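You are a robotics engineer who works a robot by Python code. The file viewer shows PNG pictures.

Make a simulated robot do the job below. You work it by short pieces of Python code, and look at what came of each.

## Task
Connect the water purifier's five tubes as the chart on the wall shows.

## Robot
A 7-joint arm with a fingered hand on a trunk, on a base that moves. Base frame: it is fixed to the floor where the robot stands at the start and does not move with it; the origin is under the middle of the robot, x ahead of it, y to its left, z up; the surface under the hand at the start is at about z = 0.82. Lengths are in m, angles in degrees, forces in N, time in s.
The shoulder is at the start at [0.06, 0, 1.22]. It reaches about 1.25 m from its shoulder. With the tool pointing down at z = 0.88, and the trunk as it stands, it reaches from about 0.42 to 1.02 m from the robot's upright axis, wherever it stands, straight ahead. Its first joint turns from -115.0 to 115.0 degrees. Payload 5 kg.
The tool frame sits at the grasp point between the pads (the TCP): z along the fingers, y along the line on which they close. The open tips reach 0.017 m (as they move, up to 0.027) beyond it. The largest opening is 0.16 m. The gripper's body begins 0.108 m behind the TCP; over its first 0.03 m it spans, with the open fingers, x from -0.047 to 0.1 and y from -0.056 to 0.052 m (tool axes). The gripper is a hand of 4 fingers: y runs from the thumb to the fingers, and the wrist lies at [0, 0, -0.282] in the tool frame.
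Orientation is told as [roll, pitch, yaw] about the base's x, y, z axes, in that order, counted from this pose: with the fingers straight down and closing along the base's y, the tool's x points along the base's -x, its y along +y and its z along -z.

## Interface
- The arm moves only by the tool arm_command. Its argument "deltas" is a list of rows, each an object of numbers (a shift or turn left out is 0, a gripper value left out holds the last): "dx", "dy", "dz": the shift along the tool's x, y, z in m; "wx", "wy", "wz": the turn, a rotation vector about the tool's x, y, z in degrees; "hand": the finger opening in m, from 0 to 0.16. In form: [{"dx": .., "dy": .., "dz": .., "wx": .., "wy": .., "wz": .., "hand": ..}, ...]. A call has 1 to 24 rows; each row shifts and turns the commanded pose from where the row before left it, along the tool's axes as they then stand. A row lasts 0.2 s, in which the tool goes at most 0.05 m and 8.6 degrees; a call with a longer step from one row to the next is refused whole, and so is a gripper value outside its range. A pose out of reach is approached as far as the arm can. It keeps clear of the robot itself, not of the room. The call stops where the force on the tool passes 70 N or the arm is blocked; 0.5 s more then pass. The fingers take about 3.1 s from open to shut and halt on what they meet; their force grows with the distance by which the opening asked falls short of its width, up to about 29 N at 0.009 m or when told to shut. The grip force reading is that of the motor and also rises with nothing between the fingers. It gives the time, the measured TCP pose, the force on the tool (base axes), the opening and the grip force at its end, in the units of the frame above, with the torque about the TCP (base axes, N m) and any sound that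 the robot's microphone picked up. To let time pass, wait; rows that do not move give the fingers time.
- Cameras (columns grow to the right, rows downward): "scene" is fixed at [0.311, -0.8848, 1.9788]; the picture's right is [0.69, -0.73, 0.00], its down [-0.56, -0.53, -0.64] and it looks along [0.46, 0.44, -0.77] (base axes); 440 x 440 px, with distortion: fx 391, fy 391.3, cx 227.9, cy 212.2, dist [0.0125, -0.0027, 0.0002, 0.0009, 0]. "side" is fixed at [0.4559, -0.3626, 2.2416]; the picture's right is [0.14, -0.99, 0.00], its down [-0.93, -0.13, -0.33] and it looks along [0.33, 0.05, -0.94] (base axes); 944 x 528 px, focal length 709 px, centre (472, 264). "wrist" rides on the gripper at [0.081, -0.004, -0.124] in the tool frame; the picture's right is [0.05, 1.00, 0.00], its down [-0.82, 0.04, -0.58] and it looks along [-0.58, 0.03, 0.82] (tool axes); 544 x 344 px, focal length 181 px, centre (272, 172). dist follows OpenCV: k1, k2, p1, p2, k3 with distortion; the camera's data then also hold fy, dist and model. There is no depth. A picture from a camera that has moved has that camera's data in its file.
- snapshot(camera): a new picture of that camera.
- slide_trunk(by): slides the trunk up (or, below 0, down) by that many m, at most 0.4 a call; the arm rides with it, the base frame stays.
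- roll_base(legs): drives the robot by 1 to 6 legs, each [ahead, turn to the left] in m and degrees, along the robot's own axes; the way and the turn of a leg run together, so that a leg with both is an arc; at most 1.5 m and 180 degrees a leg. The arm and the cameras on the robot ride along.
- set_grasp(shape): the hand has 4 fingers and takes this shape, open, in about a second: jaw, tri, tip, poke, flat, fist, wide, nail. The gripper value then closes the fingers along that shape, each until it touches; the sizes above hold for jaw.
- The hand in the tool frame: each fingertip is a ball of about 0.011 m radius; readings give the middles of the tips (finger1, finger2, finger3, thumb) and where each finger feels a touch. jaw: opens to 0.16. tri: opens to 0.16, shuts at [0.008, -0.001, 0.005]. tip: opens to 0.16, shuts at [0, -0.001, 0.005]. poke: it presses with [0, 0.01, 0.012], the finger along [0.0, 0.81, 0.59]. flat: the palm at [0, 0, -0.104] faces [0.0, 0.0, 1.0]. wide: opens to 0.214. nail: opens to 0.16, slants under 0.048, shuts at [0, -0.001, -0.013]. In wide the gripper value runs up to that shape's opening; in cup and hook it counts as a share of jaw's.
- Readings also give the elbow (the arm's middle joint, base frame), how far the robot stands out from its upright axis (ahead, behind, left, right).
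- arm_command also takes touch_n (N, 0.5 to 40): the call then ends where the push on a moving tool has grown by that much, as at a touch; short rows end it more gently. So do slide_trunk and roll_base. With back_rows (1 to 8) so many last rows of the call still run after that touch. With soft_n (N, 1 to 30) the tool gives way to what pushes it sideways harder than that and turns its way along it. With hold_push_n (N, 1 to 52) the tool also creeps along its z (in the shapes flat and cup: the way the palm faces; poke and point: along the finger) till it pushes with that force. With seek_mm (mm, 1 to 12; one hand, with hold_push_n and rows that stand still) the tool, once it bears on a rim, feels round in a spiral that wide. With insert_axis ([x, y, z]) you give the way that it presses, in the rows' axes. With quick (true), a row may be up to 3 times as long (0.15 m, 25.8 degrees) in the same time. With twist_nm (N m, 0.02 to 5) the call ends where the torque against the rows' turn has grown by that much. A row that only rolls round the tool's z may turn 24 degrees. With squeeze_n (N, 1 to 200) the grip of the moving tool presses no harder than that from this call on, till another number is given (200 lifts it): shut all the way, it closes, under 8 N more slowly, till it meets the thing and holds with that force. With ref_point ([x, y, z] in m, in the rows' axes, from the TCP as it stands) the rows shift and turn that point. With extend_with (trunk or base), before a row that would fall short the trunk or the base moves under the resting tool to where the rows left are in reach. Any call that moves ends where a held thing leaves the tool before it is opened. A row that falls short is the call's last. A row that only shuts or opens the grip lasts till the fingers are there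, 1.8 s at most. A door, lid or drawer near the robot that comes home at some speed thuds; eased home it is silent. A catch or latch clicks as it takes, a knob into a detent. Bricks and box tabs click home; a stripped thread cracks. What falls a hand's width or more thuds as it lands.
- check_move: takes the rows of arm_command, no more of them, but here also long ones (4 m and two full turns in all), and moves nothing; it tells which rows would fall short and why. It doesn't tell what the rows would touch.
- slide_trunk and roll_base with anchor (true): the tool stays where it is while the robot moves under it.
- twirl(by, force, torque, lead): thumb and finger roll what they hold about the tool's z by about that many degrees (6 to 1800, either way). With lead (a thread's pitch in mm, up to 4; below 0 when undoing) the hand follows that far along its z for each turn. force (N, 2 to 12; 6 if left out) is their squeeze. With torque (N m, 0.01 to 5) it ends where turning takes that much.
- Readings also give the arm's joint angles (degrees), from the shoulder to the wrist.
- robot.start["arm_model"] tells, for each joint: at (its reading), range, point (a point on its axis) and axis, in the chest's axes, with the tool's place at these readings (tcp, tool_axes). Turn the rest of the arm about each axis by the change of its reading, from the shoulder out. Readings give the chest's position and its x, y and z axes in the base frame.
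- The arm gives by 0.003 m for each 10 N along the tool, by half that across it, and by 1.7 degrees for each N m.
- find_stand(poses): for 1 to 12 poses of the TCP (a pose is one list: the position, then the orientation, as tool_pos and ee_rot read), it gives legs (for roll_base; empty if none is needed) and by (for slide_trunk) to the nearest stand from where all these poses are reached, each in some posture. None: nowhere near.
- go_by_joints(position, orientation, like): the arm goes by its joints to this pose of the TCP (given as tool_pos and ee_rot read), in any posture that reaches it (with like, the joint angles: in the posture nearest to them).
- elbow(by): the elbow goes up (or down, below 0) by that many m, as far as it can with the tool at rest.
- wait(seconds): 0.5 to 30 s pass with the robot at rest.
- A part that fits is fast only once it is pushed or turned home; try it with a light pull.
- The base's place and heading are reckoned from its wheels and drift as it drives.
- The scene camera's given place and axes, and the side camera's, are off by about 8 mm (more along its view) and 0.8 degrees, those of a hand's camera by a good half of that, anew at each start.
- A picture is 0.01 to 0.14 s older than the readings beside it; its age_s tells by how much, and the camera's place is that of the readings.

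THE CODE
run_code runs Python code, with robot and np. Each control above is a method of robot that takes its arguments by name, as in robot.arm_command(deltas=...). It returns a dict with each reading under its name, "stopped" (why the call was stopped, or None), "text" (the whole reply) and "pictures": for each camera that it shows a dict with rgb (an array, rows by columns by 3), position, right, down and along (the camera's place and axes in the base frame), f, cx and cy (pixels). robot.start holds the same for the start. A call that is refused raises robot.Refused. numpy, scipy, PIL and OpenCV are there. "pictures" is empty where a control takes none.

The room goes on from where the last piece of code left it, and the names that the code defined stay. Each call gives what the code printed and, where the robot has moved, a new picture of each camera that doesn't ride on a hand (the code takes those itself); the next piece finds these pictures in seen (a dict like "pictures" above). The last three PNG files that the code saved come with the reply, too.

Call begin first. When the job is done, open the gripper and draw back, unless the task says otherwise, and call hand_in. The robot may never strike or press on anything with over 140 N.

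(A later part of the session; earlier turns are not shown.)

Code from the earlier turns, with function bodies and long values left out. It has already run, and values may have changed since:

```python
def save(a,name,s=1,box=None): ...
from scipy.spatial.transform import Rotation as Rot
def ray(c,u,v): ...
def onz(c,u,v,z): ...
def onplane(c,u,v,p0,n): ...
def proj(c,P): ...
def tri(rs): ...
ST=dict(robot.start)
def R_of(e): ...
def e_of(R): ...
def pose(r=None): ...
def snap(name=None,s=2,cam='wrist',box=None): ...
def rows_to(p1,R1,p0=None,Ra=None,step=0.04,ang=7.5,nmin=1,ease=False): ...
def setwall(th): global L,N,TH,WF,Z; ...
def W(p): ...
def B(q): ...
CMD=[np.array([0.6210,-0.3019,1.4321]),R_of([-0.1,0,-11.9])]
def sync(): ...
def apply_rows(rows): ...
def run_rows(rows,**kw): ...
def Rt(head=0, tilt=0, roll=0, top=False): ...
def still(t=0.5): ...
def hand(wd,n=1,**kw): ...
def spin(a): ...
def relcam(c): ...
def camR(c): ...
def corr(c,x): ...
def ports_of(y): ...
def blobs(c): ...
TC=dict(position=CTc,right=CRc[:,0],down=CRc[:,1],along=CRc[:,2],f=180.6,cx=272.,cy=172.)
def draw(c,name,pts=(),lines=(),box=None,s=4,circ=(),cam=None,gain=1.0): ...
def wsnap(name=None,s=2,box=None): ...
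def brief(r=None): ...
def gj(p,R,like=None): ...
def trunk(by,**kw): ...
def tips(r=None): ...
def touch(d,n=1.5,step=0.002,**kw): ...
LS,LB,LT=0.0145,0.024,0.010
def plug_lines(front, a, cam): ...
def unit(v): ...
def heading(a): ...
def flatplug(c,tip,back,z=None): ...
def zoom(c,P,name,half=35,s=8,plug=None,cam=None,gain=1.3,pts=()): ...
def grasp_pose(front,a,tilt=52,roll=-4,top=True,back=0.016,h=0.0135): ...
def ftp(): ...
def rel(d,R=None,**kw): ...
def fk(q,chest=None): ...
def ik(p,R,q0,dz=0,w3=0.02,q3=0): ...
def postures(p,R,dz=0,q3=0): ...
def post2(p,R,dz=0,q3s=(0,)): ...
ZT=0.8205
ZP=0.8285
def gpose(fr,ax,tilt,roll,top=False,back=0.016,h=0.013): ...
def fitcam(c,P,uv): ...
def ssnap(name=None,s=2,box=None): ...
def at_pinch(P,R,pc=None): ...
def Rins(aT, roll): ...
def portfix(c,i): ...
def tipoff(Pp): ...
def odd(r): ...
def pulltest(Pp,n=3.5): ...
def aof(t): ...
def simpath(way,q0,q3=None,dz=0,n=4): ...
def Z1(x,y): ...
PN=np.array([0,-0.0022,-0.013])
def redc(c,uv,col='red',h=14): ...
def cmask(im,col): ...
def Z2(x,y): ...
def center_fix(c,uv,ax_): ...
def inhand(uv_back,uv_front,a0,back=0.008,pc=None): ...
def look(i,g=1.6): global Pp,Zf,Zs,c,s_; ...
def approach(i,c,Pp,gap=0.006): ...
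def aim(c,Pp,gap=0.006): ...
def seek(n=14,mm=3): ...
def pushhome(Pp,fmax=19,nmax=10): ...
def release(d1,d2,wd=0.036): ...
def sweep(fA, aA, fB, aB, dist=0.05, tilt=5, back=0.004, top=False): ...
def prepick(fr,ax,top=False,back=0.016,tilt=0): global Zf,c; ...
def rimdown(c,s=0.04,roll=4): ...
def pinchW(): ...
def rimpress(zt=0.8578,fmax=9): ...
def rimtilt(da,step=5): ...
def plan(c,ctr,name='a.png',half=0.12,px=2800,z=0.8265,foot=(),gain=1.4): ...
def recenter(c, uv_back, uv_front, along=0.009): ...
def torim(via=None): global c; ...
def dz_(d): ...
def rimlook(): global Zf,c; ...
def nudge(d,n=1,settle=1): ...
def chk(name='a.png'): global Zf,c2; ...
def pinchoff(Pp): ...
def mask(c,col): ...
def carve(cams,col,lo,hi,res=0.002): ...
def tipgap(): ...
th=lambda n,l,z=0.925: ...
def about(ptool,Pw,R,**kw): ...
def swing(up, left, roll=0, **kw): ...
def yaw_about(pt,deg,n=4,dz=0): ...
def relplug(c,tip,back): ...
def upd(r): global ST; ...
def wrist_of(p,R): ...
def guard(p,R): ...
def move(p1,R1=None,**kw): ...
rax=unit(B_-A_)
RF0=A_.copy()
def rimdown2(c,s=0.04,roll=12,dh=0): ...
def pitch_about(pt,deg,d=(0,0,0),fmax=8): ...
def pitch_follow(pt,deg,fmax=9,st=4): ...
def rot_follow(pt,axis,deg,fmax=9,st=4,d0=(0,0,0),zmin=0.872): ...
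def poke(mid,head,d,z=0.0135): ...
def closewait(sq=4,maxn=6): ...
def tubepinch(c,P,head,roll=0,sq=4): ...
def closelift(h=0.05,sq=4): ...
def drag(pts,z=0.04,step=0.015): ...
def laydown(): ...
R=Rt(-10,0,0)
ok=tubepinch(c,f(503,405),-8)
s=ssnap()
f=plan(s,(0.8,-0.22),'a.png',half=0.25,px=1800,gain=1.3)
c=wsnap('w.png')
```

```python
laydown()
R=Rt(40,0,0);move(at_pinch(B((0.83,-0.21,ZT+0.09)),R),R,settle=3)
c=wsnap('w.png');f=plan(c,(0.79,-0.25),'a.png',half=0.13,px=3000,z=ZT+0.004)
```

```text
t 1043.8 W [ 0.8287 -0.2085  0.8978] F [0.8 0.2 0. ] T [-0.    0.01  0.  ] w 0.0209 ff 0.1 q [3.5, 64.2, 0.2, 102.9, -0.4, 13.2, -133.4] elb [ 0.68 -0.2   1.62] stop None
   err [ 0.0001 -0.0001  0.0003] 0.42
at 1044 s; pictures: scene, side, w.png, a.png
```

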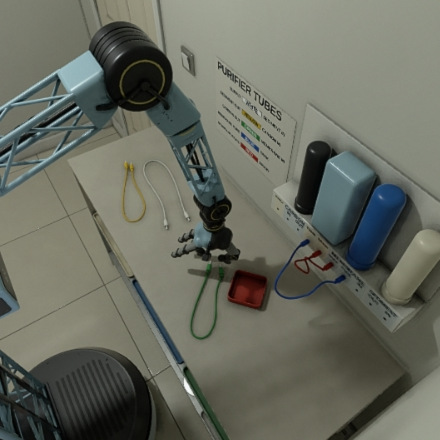

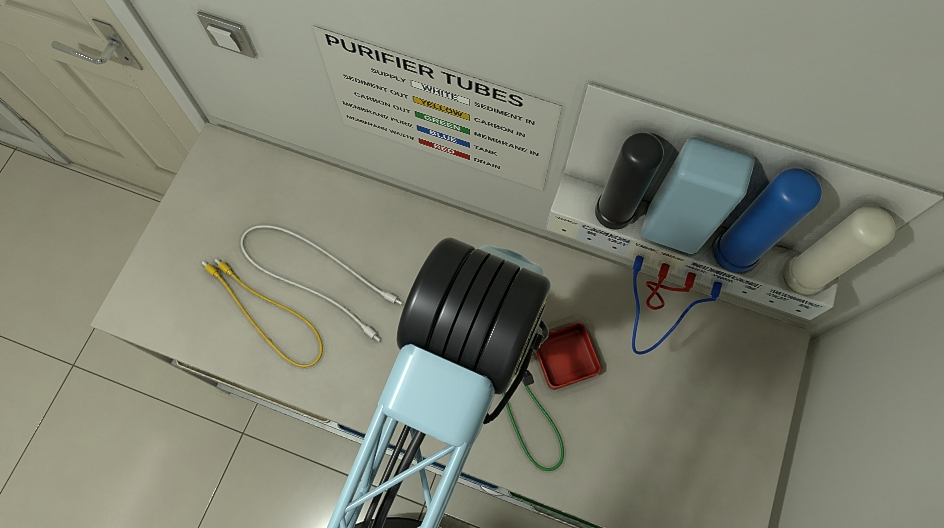

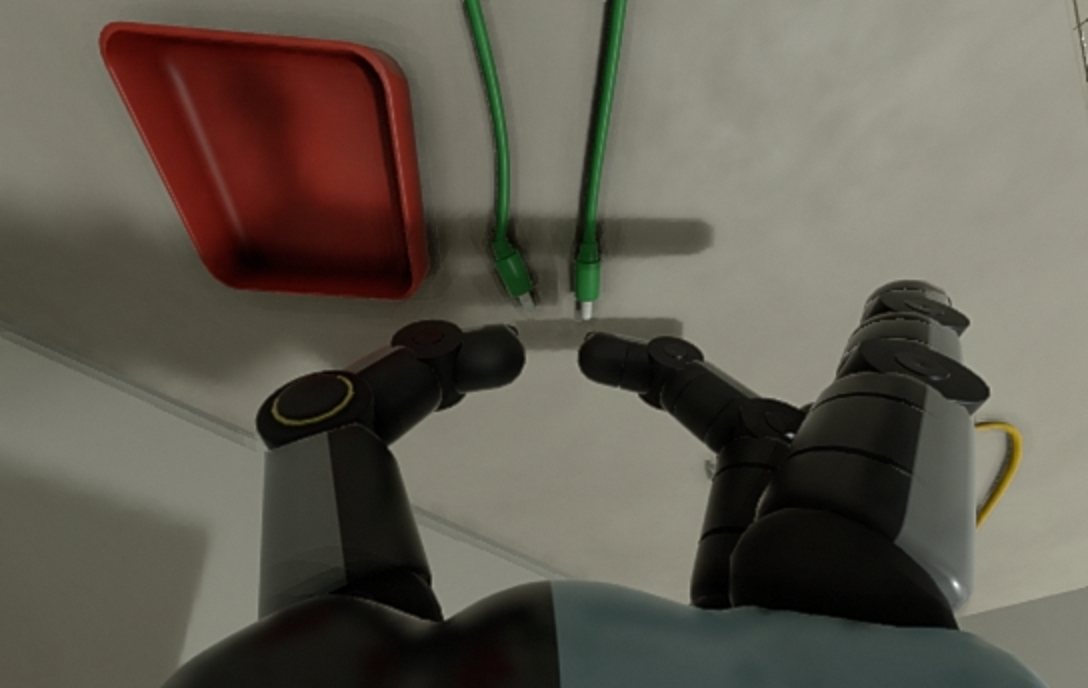

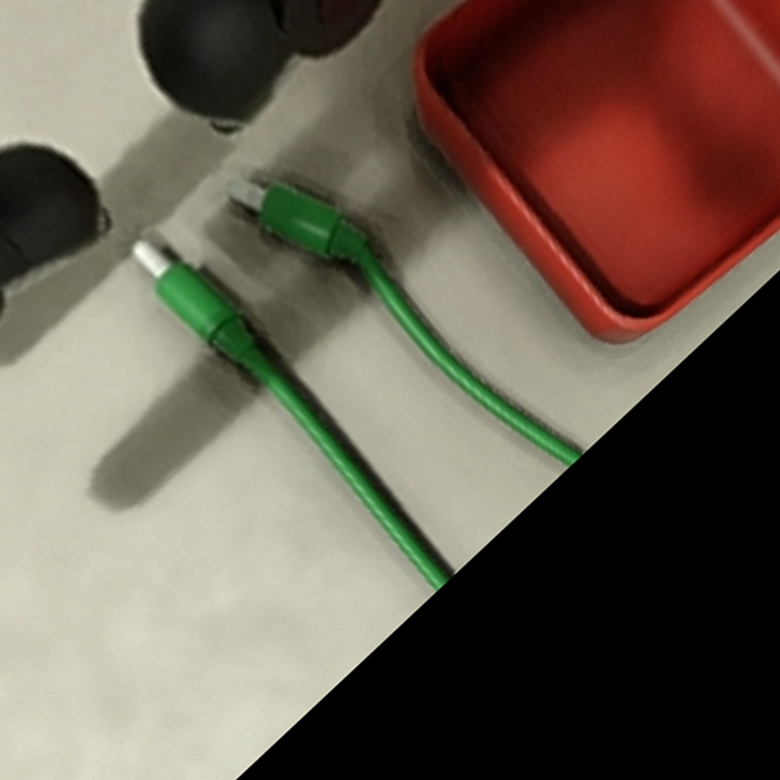

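```python
def thumbpush(P,head,d,roll=7,zc=0.0125):
    R=Rt(head,0,roll);ft=np.array(ST['fingertips'][3]);tg=np.array([P[0],P[1],ZT+zc])
    move(tg+Z*0.04-R@ft,R,quiet=True,settle=3)
    e=tg+Z*0.04-(pose()[0]+pose()[1]@ft);e[2]=0
    r=touch(-Z*0.04+e,2.0,step=0.002);print(tips()[3],tips()[:,2],r['stopped'],r.get('touch'))
    if tips()[3,2]>ZT+0.016: print('blocked');move(CMD[0]+Z*0.03,quiet=True);return
    move(CMD[0]+B(d),step=0.005,quiet=True);print(W(ST['wrist_force']).round(1))
    move(CMD[0]-unit(B(d))*0.006+Z*0.012,step=0.01,quiet=True)
    move(CMD[0]+Z*0.035,quiet=True)
hand(0.10,1);ftp()
P1=f(300,290);P2=f(365,165);print(W(P1),W(P2))
thumbpush(P1,42,(-0.05,0.056,0))
R=Rt(40,0,0);move(at_pinch(B((0.83,-0.21,ZT+0.09)),R),R,settle=3,quiet=True)
c=wsnap('w.png');f=plan(c,(0.81,-0.22),'a.png',half=0.13,px=3000,z=ZP)
```

```text
w 0.0987 ff 0.0 [[0.0295, 0.1248, -0.0155], [0.0, 0.06, 0.0062], [-0.0296, 0.1252, -0.015], [0.0003, -0.0616, 0.0031]] None
[ 0.8233 -0.22    0.8285] [ 0.865  -0.2417  0.8285]
[ 0.8242 -0.2202  0.8368] [0.8787 0.849  0.8781 0.8368] stopped in row 21: the force on the tool changed by as much as was asked; the commanded pose now lies on the row's line, as far along as the tool got [None, None, None, [-0.0015, -0.0699, 0.0171]]
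blocked
at 1054 s; pictures: scene, side, w.png, a.png
```

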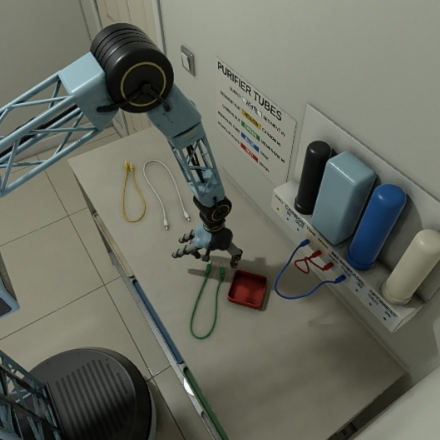

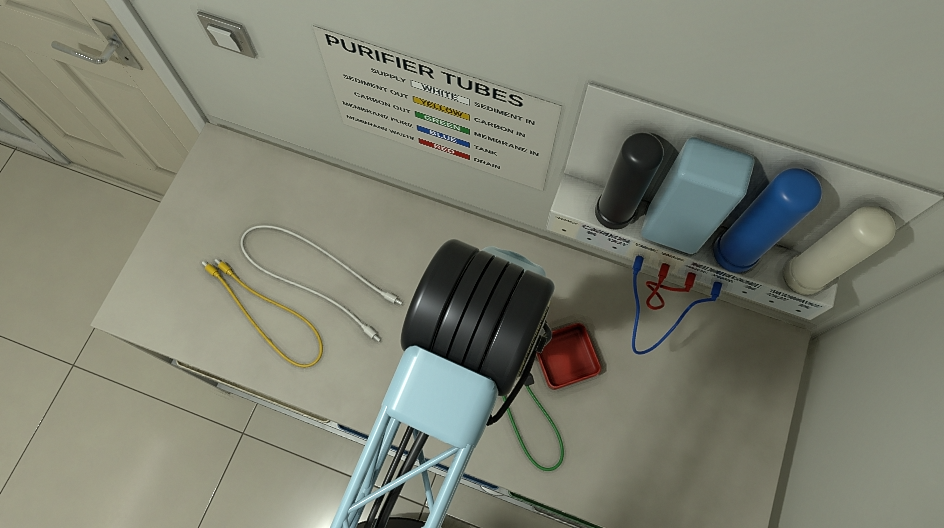

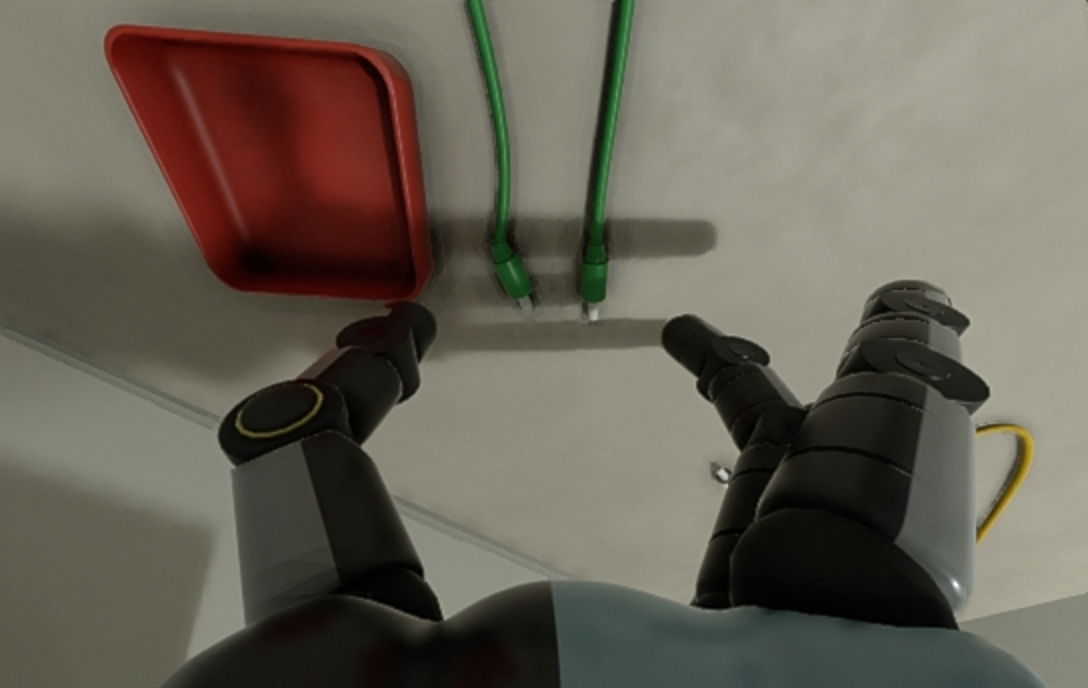

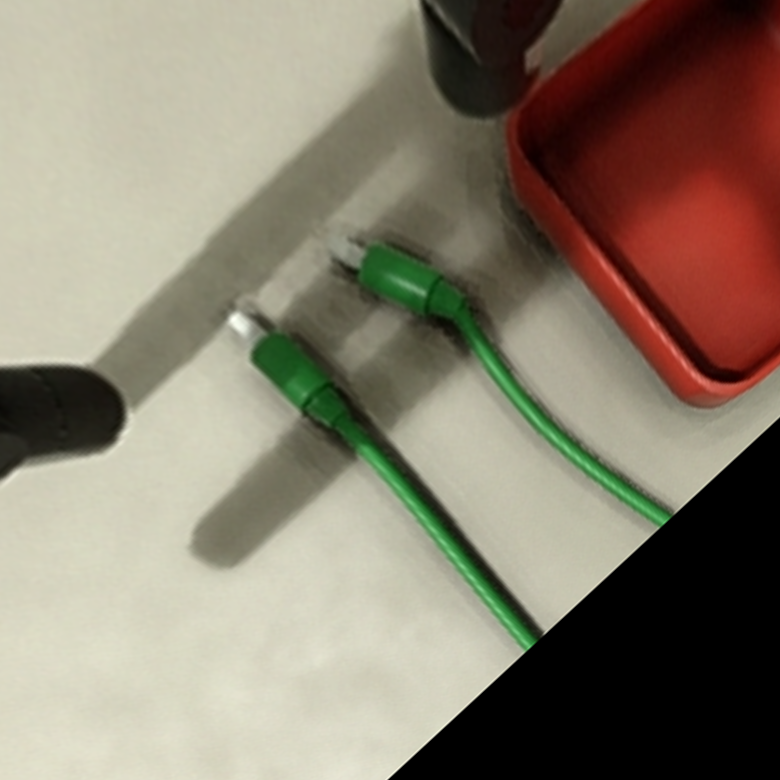

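```python
def thumbpush(P,head,d,roll=7,zc=0.0175):
    R=Rt(head,0,roll);ft=np.array(ST['fingertips'][3]);tg=np.array([P[0],P[1],ZT+zc])
    move(tg+Z*0.035-R@ft,R,quiet=True,settle=3)
    e=tg+Z*0.035-(pose()[0]+pose()[1]@ft);e[2]=0
    r=touch(-Z*0.035+e,2.0,step=0.002);print(tips()[3],tips()[:,2],r['stopped'],r.get('touch'))
    if tips()[3,2]>ZT+0.0205: print('blocked');move(CMD[0]+Z*0.03,quiet=True);return
    if r['stopped']: dz_(0.0012)
    move(CMD[0]+B(d),step=0.005,quiet=True);print(W(ST['wrist_force']).round(1))
    move(CMD[0]-unit(B(d))*0.006+Z*0.012,step=0.01,quiet=True)
    move(CMD[0]+Z*0.035,quiet=True)
thumbpush(f(378,345),42,(-0.05,0.056,0))
R=Rt(40,0,0);move(at_pinch(B((0.83,-0.21,ZT+0.09)),R),R,settle=3,quiet=True)
c=wsnap('w.png');f=plan(c,(0.81,-0.22),'a.png',half=0.13,px=3000,z=ZP)
```

```text
[ 0.8254 -0.2167  0.8372] [0.8783 0.849  0.8775 0.8372] None None
[-0.4  0.4  0.2]
at 1065 s; pictures: scene, side, w.png, a.png
```

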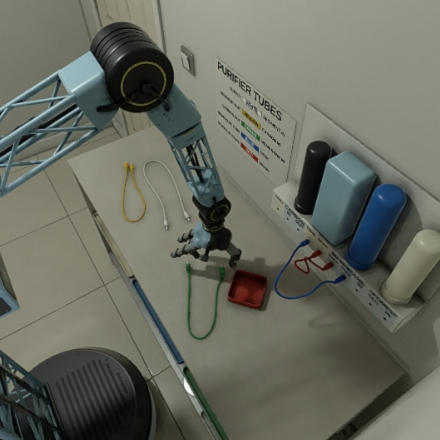

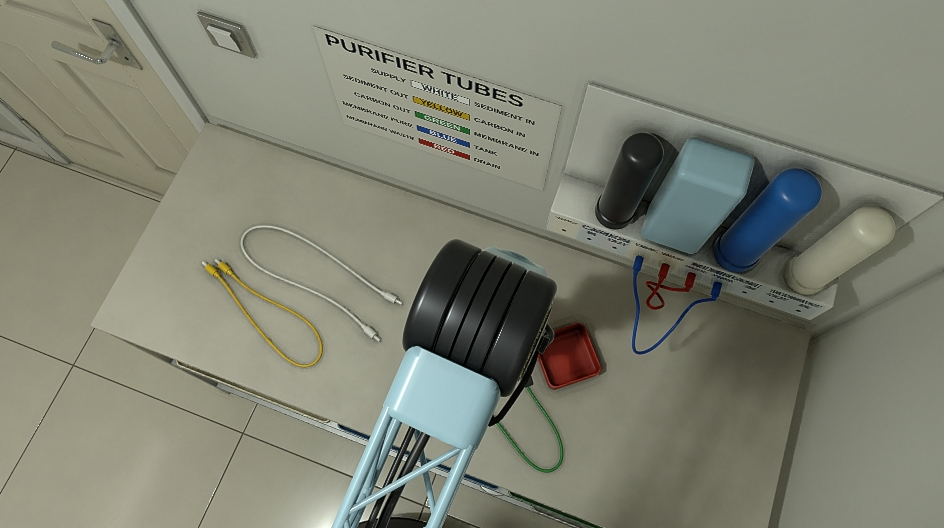

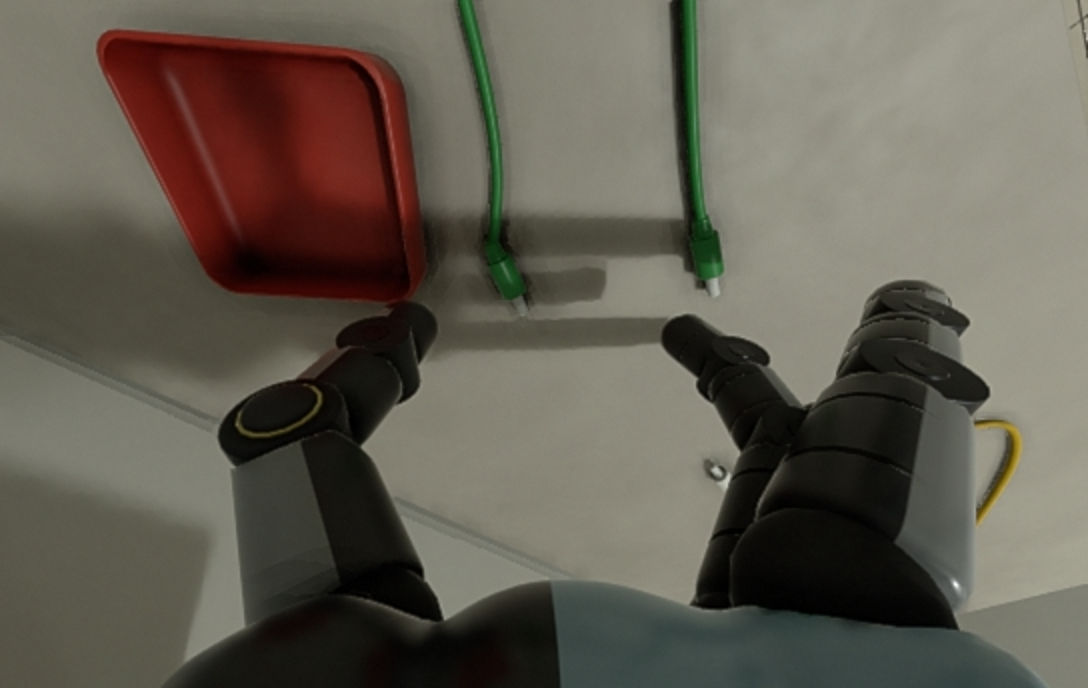

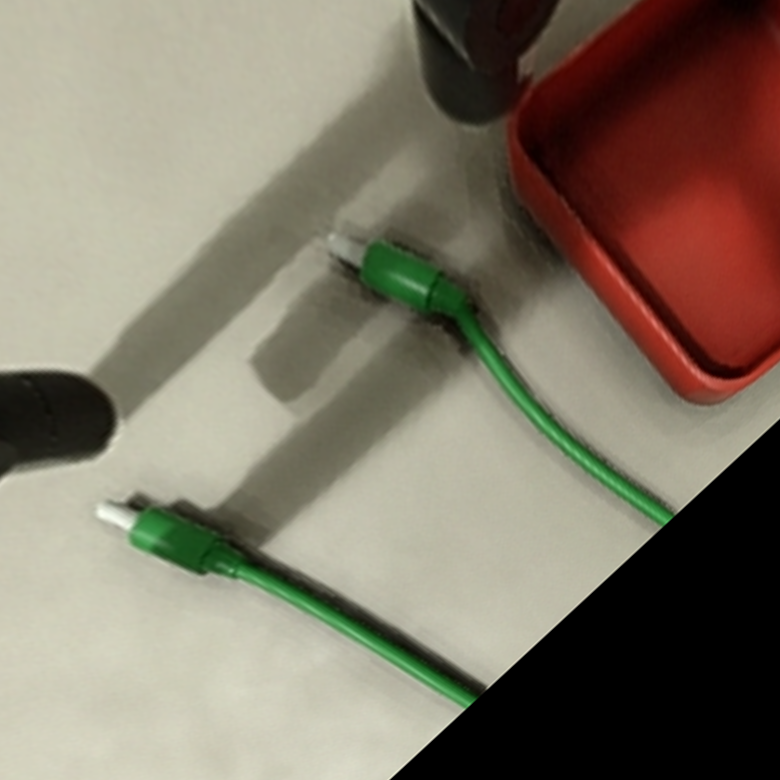

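```python
hand(0.15,1);ftp()
thumbpush(f(452,238),42,(-0.022,0.024,0),roll=5)
hand(0.028,0)
R=Rt(50,0,0);move(at_pinch(B((0.825,-0.208,ZT+0.06)),R),R,settle=3,quiet=True)
c=wsnap('w.png');f=plan(c,(0.81,-0.22),'a.png',half=0.13,px=3000,z=ZP)
```

```text
w 0.1498 ff 0.1 [[0.0295, 0.1248, -0.0155], [-0.0005, 0.086, 0.007], [-0.0296, 0.1252, -0.015], [-0.0009, -0.0868, 0.0045]] None
[ 0.863  -0.2396  0.8358] [0.8741 0.8483 0.8737 0.8358] None None
[-1.1 -0.7 -0.1]
at 1080 s; pictures: scene, side, w.png, a.png
```

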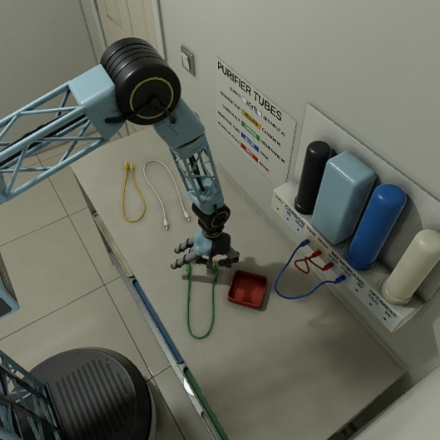

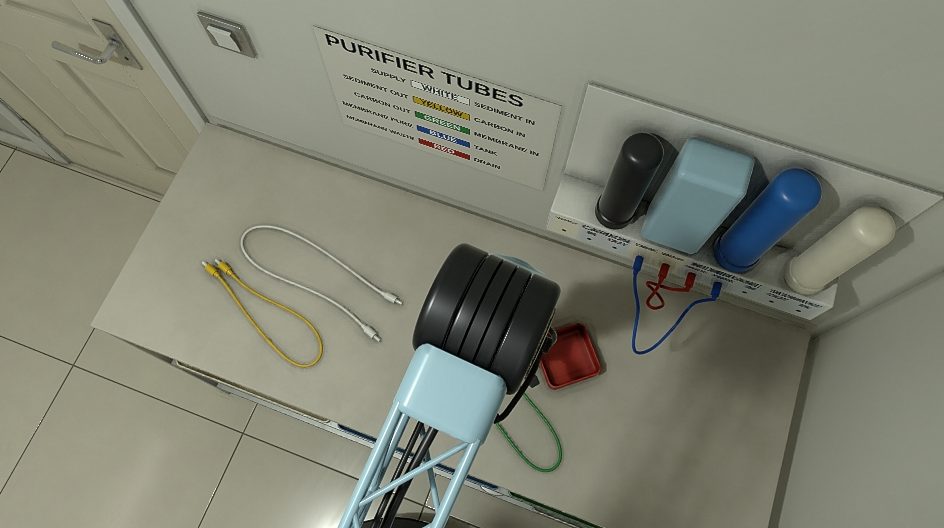

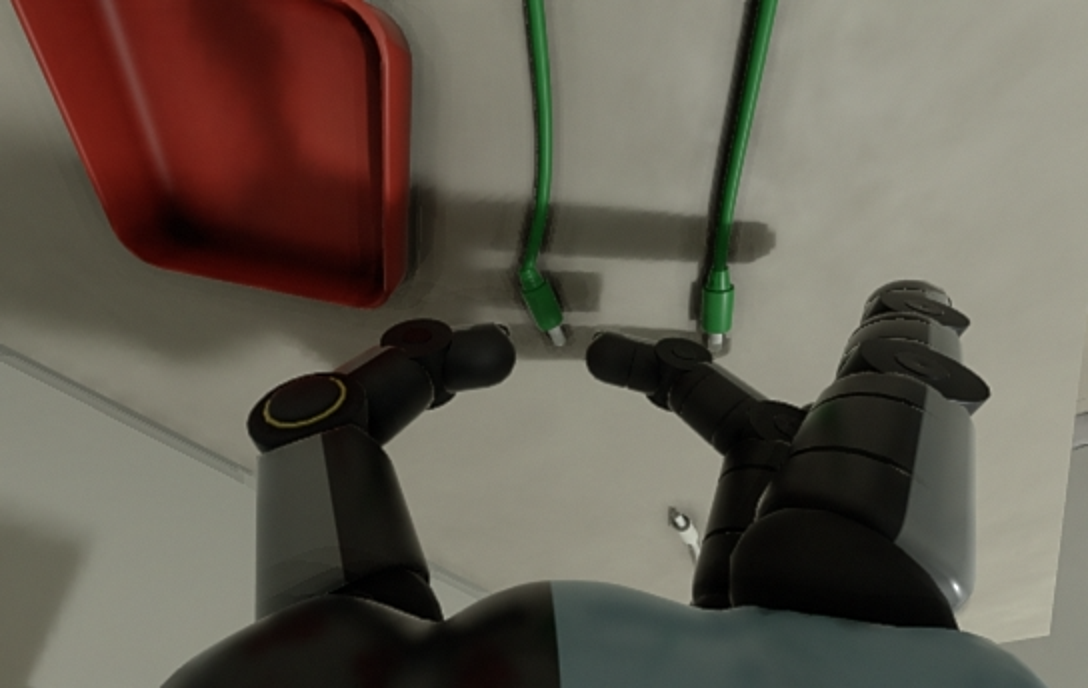

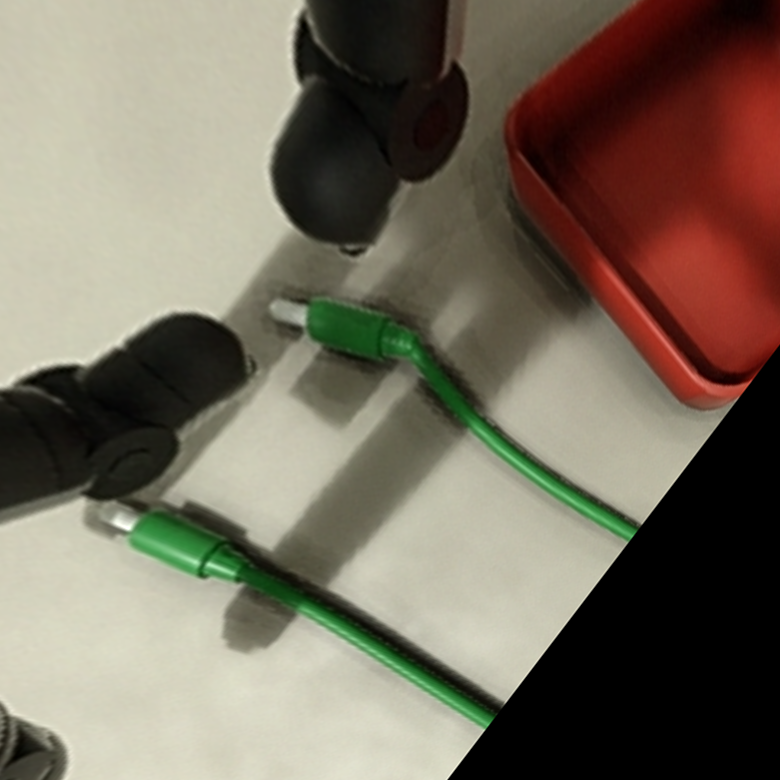

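```python
draw(c,'b.png',lines=[(RF0,RF0+rax*0.07)],box=(120,0,280,170),s=5,gain=1.7)
T_,K_=f(270,308),f(385,337);ax=unit(T_-K_);fr=(T_+K_)/2+ax*((LS+LB)/2-LS);print(W(fr),heading(ax),np.linalg.norm(T_-K_))
prepick(fr,ax,back=0.017)
```

```text
[ 0.8337 -0.1946  0.8285] 75.84658741214868 0.03953338954464807
True [0.834  0.8308 0.8332 0.8323] [None, [-0.0062, 0.0177, -0.0015], None, None]
a.png origin (np.int64(244), np.int64(155)) scale 10
at 1084 s; pictures: scene, side, b.png, a.png
```

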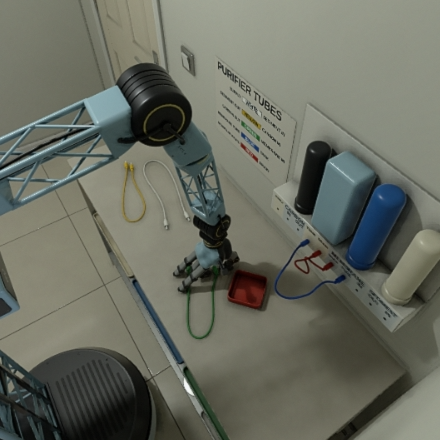

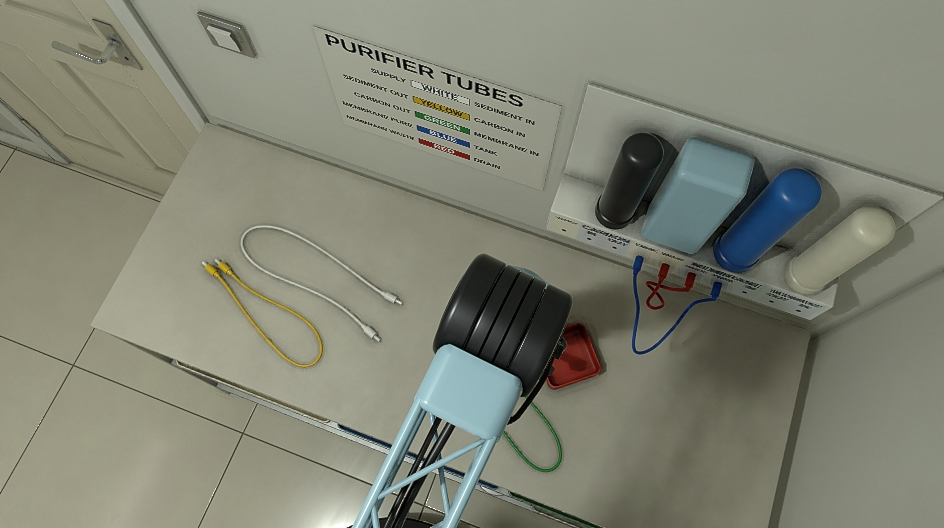

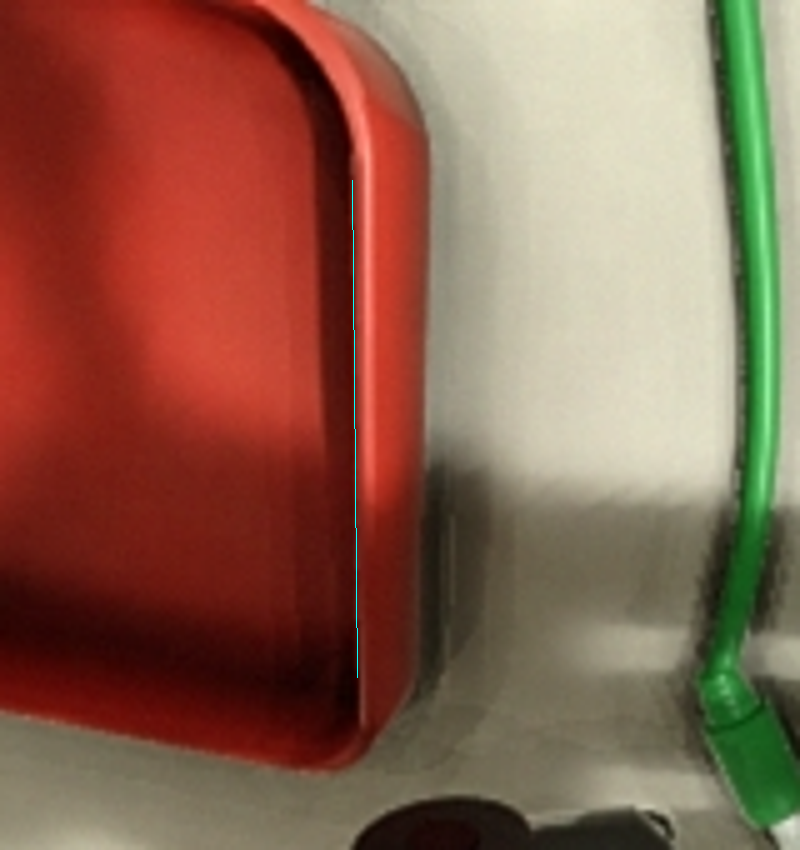

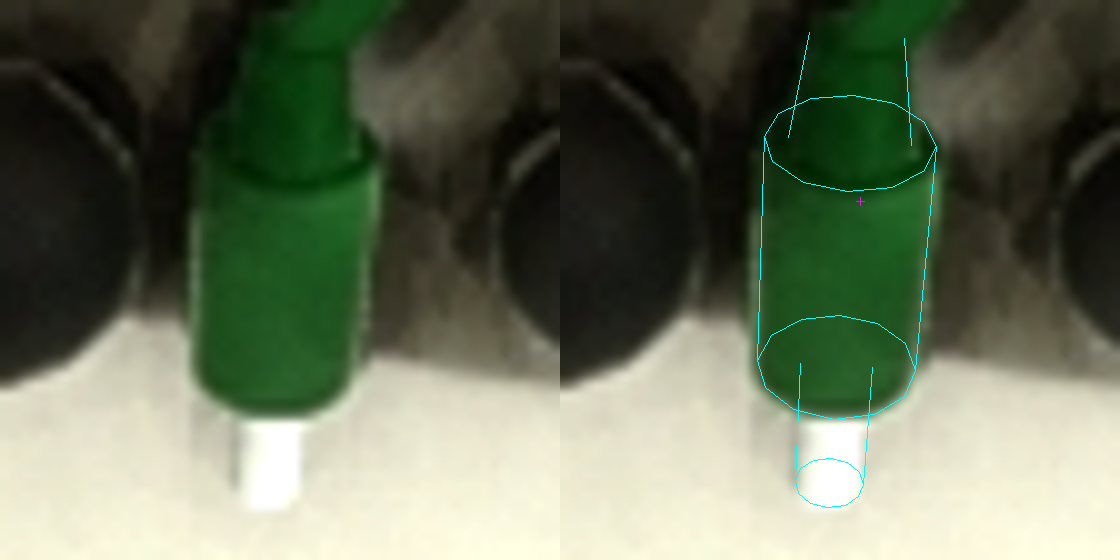

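```python
if closelift(0.04):
    R=Rt(heading(rax),0,12)
    r=move(at_pinch(RF0+rax*0.04+Z*0.028,R),R,step=0.012,ang=5,settle=2);ftp()
    c=wsnap('w.png');draw(c,'a.png',lines=[(RF0,RF0+rax*0.07)],box=(210,60,350,220),s=6,gain=1.7)
```

```text
closing [38.8, 33.4] ff 4.3 [-2.3  0.3  3. ]
   w 0.0094 ff 4.3 [[0.0302, 0.1173, -0.0077], [-0.0007, 0.0138, -0.0118], [-0.0304, 0.1168, -0.0088], [0.0, -0.0195, -0.0145]] [[0.03, 0.1165, 0.0017], [-0.0007, 0.0055, -0.0097], [-0.0302, 0.1171, 0.0], [0.0006, -0.009, -0.0099]]
   w 0.0094 ff 3.6 [[0.0303, 0.1099, -0.003], [-0.0007, 0.0138, -0.0118], [-0.0297, 0.1066, -0.0013], [0.0, -0.0195, -0.0145]] [None, [0.0001, 0.0061, -0.0087], None, [0.0001, -0.0095, -0.01]]
t 1090.0 W [ 0.842  -0.2865  0.8662] F [ 0.4 -0.1  0.5] T [ 0.03  0.03 -0.03] w 0.0094 ff 3.8 q [21.3, 71.3, 10.4, 89.7, -6.1, 29.7, -140.4] elb [ 0.67 -0.34  1.56] stop None
   err [ 0.0014 -0.0002 -0.0001] 0.30
   w 0.0094 ff 3.8 [[0.0298, 0.109, -0.0028], [-0.0007, 0.0138, -0.0118], [-0.0297, 0.1066, -0.0013], [0.0, -0.0195, -0.0145]] [None, [0.0, 0.006, -0.0099], None, [-0.0005, -0.0089, -0.01]]
at 1090 s; pictures: scene, side, w.png, a.png
```

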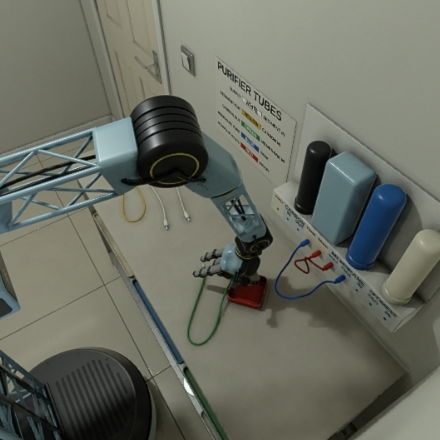

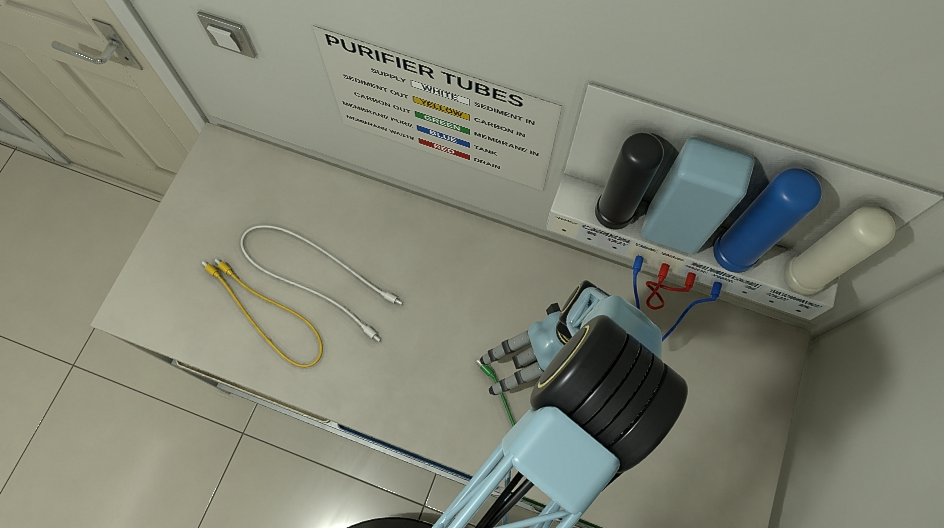

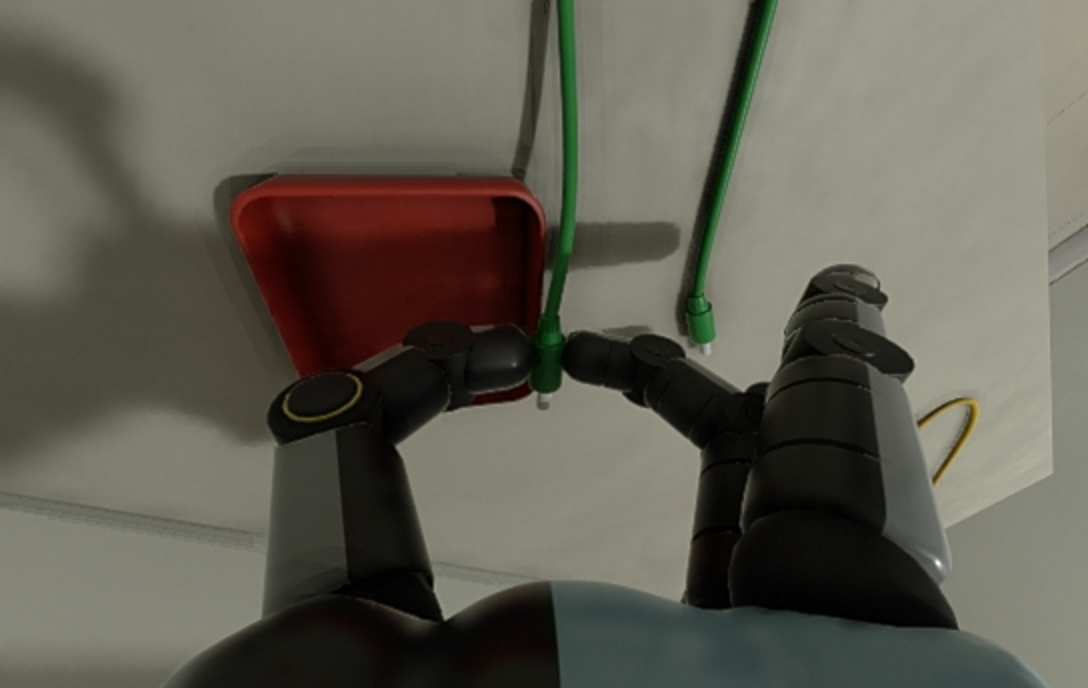

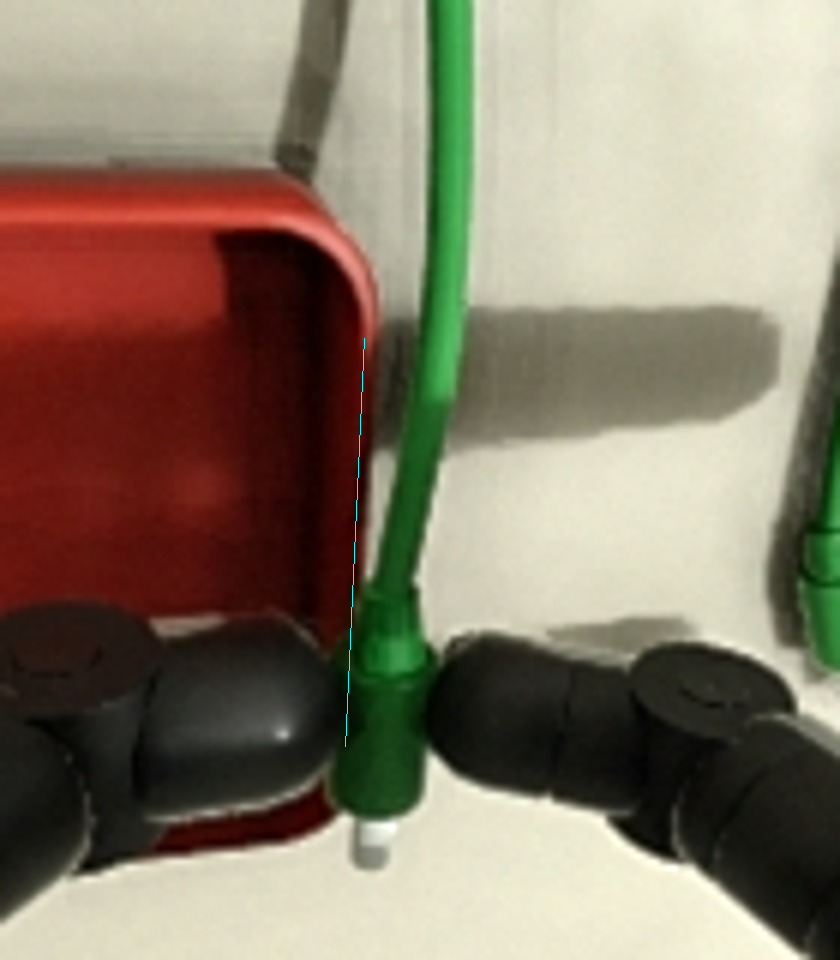

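```python
lft=np.cross(Z,rax);RF0=RF0+lft*0.0005
rimdown2(c,s=0.04,roll=12)
run_rows([{}],squeeze_n=1.5)
dz_(-0.002);rimtilt(-20);print(pinchW()[2])
rimlook()
```

```text
True lat 0.0018 z 0.8564
   w 0.0095 ff 3.8 [[0.0298, 0.109, -0.0028], [-0.0007, 0.0138, -0.0118], [-0.0297, 0.1066, -0.0013], [0.0, -0.0195, -0.0145]] [None, [-0.0008, 0.0053, -0.0092], None, [-0.0003, -0.0084, -0.0104]]
   tilt 12.8 z 0.8607 F [ 1.4 -0.6  3.4] 0.0105 [25.4, 73.1, 13.5, 90.9, -6.5, 24.6, -143.2]
   tilt 15.8 z 0.8596 F [ 0.1 -0.6  2.7] 0.0104 [30.2, 73.7, 17.3, 92.9, -6.4, 20.9, -146.3]
   tilt 19.1 z 0.8601 F [-0.5 -1.2  1.5] 0.0104 [35.2, 74.7, 21.2, 94.8, -6.9, 17.1, -149.4]
   tilt 23.2 z 0.8593 F [0.7 0.1 2.6] 0.0106 [40.3, 76.4, 25.2, 96.1, -7.5, 14.3, -152.3]
   w 0.0106 ff 1.7 [[0.0304, 0.1191, -0.01], [0.0001, 0.0145, -0.0121], [-0.0292, 0.1171, -0.0086], [0.0, -0.0195, -0.0145]] [None, [0.0002, 0.0058, -0.011], None, [0.0003, -0.009, -0.0113]]
0.8591640732741356
b.png origin (np.int64(248), np.int64(154)) scale 11
at 1099 s; pictures: scene, side, b.png
```

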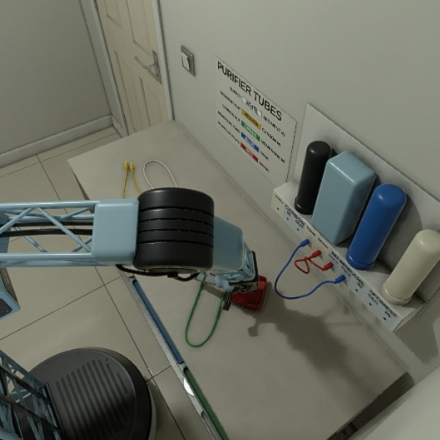

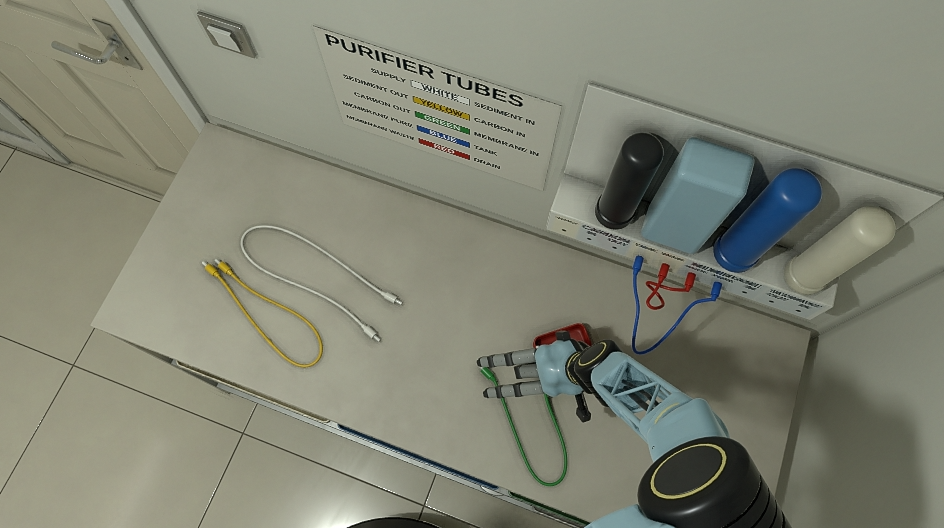

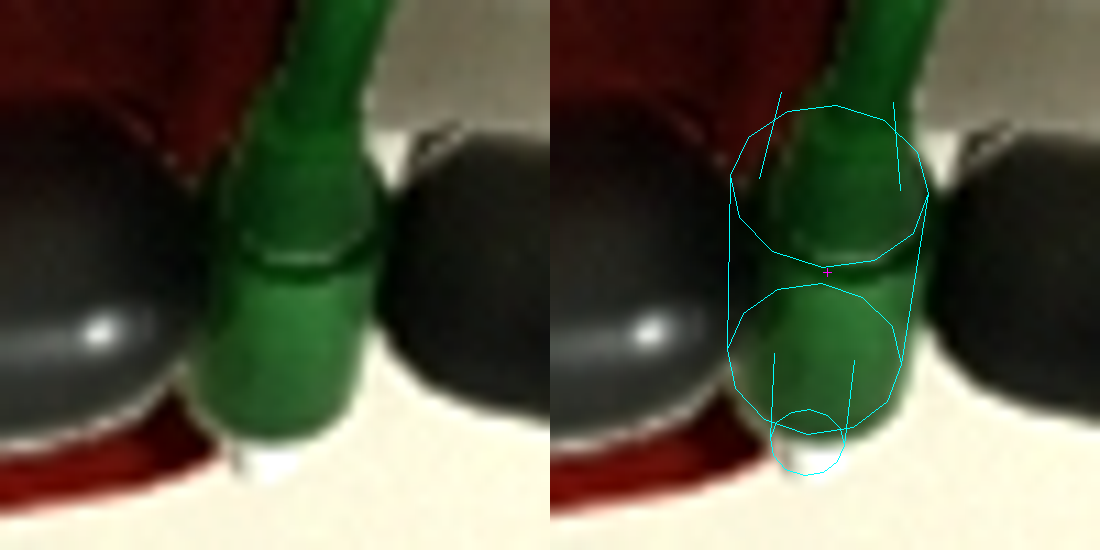

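```python
def rimtilt(da,step=5):
    n=int(np.ceil(abs(da)/step))
    P=CMD[0]+CMD[1]@PN
    for k in range(n):
        if W(ST['elbow'])[1]<-0.615: print('ELBOW near wall');return False
        R=CMD[1]@Rot.from_rotvec([0,da/n,0],degrees=True).as_matrix()
        rows=rows_to(P-R@PN,R,CMD[0],CMD[1],nmin=2)
        run_rows(rows)
        print('   tilt %.1f z %.4f F'%(np.degrees(np.arccos(-pose()[1][2,2])),pinchW()[2]),W(ST['wrist_force']).round(1),ST['gripper_width'],ST['joint angles'],'elb l %.2f'%W(ST['elbow'])[1])
        if ST['stopped'] or np.linalg.norm(ST['wrist_force'])>14: return False
    run_rows([{}]);ftp();return True
brief()
dz_(-0.001);rimtilt(-15);print(pinchW()[2])
rimlook()
```

```text
t 1098.9 W [ 0.8421 -0.2837  0.8477] F [-0.4 -0.2  3.1] T [-0.01  0.04  0.  ] w 0.0106 ff 1.7 q [40.4, 76.5, 25.2, 96.1, -7.5, 14.2, -152.3] elb [ 0.61 -0.48  1.52] stop None
   tilt 27.5 z 0.8607 F [-0.2  0.1  1. ] 0.0106 [46.0, 78.6, 29.7, 97.7, -10.8, 11.4, -153.6] elb l -0.51
   tilt 32.0 z 0.8582 F [0.2 0.2 3. ] 0.0101 [51.9, 83.0, 34.5, 97.6, -18.9, 10.2, -151.5] elb l -0.55
   tilt 36.9 z 0.8593 F [-0.6  0.4 -0.2] 0.0097 [58.0, 86.0, 39.3, 99.2, -26.4, 9.1, -149.3] elb l -0.58
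   w 0.0097 ff 1.9 [[0.0304, 0.1191, -0.01], [-0.0005, 0.0134, -0.0121], [-0.0292, 0.1171, -0.0086], [0.001, -0.0193, -0.0129]] [None, [0.0004, 0.0056, -0.0127], None, [-0.0006, -0.0083, -0.0125]]
0.8593305276719247
b.png origin (np.int64(248), np.int64(154)) scale 11
at 1102 s; pictures: scene, side, b.png
```

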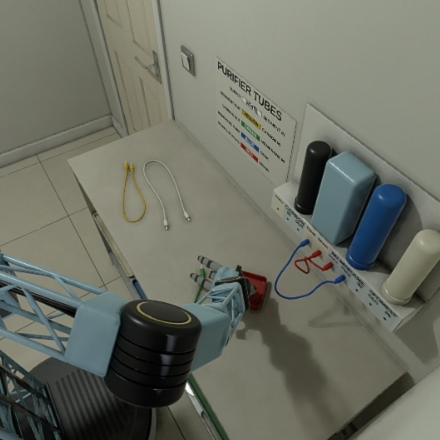

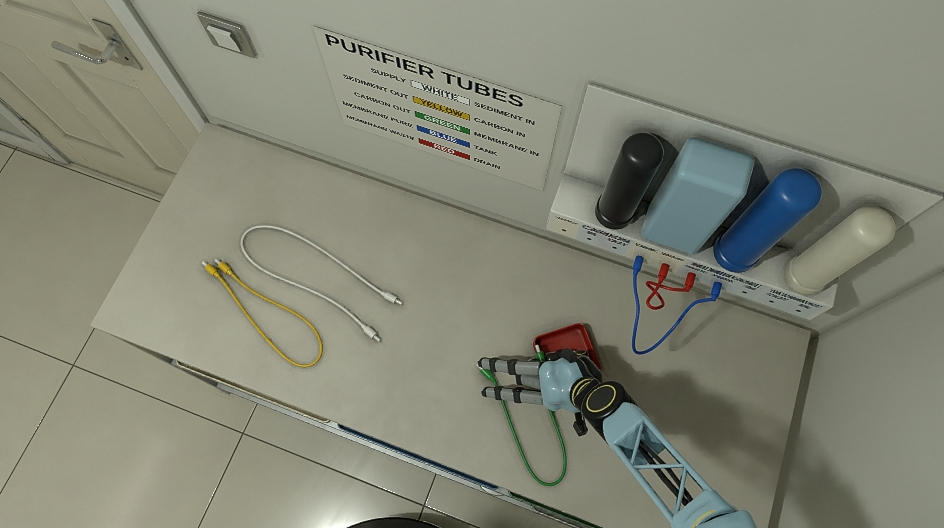

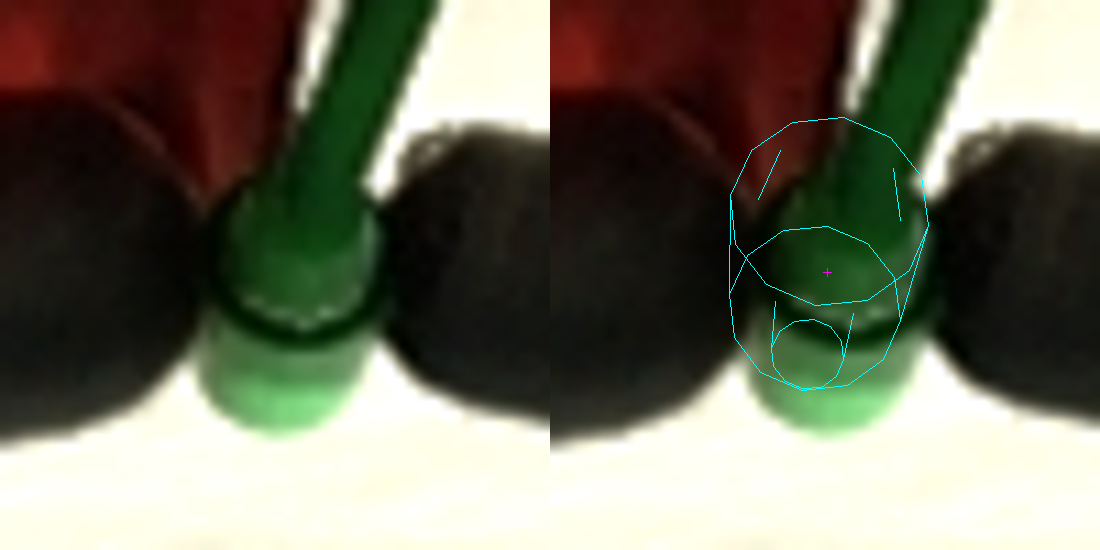

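```python
run_rows([{},{}],squeeze_n=20);ftp()
rel((0,0.01,0.06),step=0.012,quiet=True);ftp();brief()
c=wsnap('w.png');aT=aof(35);Zf=zoom(c,PN,'a.png',plug=(PN+aT*0.016,aT),cam=TC,half=25,s=11,gain=1.7,pts=[PN])
```

```text
w 0.0072 ff 20.0 [[0.03, 0.1087, -0.0034], [-0.0001, 0.013, -0.012], [-0.03, 0.1072, -0.0018], [0.0002, -0.0178, -0.0137]] [None, [0.0007, 0.0065, -0.0132], None, [0.0008, -0.0077, -0.0126]]
   w 0.0071 ff 20.1 [[0.0303, 0.1, 0.0035], [-0.0001, 0.013, -0.012], [-0.0298, 0.095, 0.0043], [0.0002, -0.0178, -0.0137]] [None, [-0.0005, 0.0068, -0.0126], None, [-0.0005, -0.008, -0.0125]]
t 1104.8 W [ 0.8461 -0.2723  0.9082] F [-0.2  0.2 -0.4] T [ 0.01 -0.02  0.  ] w 0.0071 ff 20.1 q [58.0, 79.6, 40.5, 104.6, -25.4, 8.7, -146.0] elb [ 0.5  -0.57  1.49] stop None
a.png origin (np.int64(248), np.int64(154)) scale 11
at 1105 s; pictures: scene, side, w.png, a.png
```

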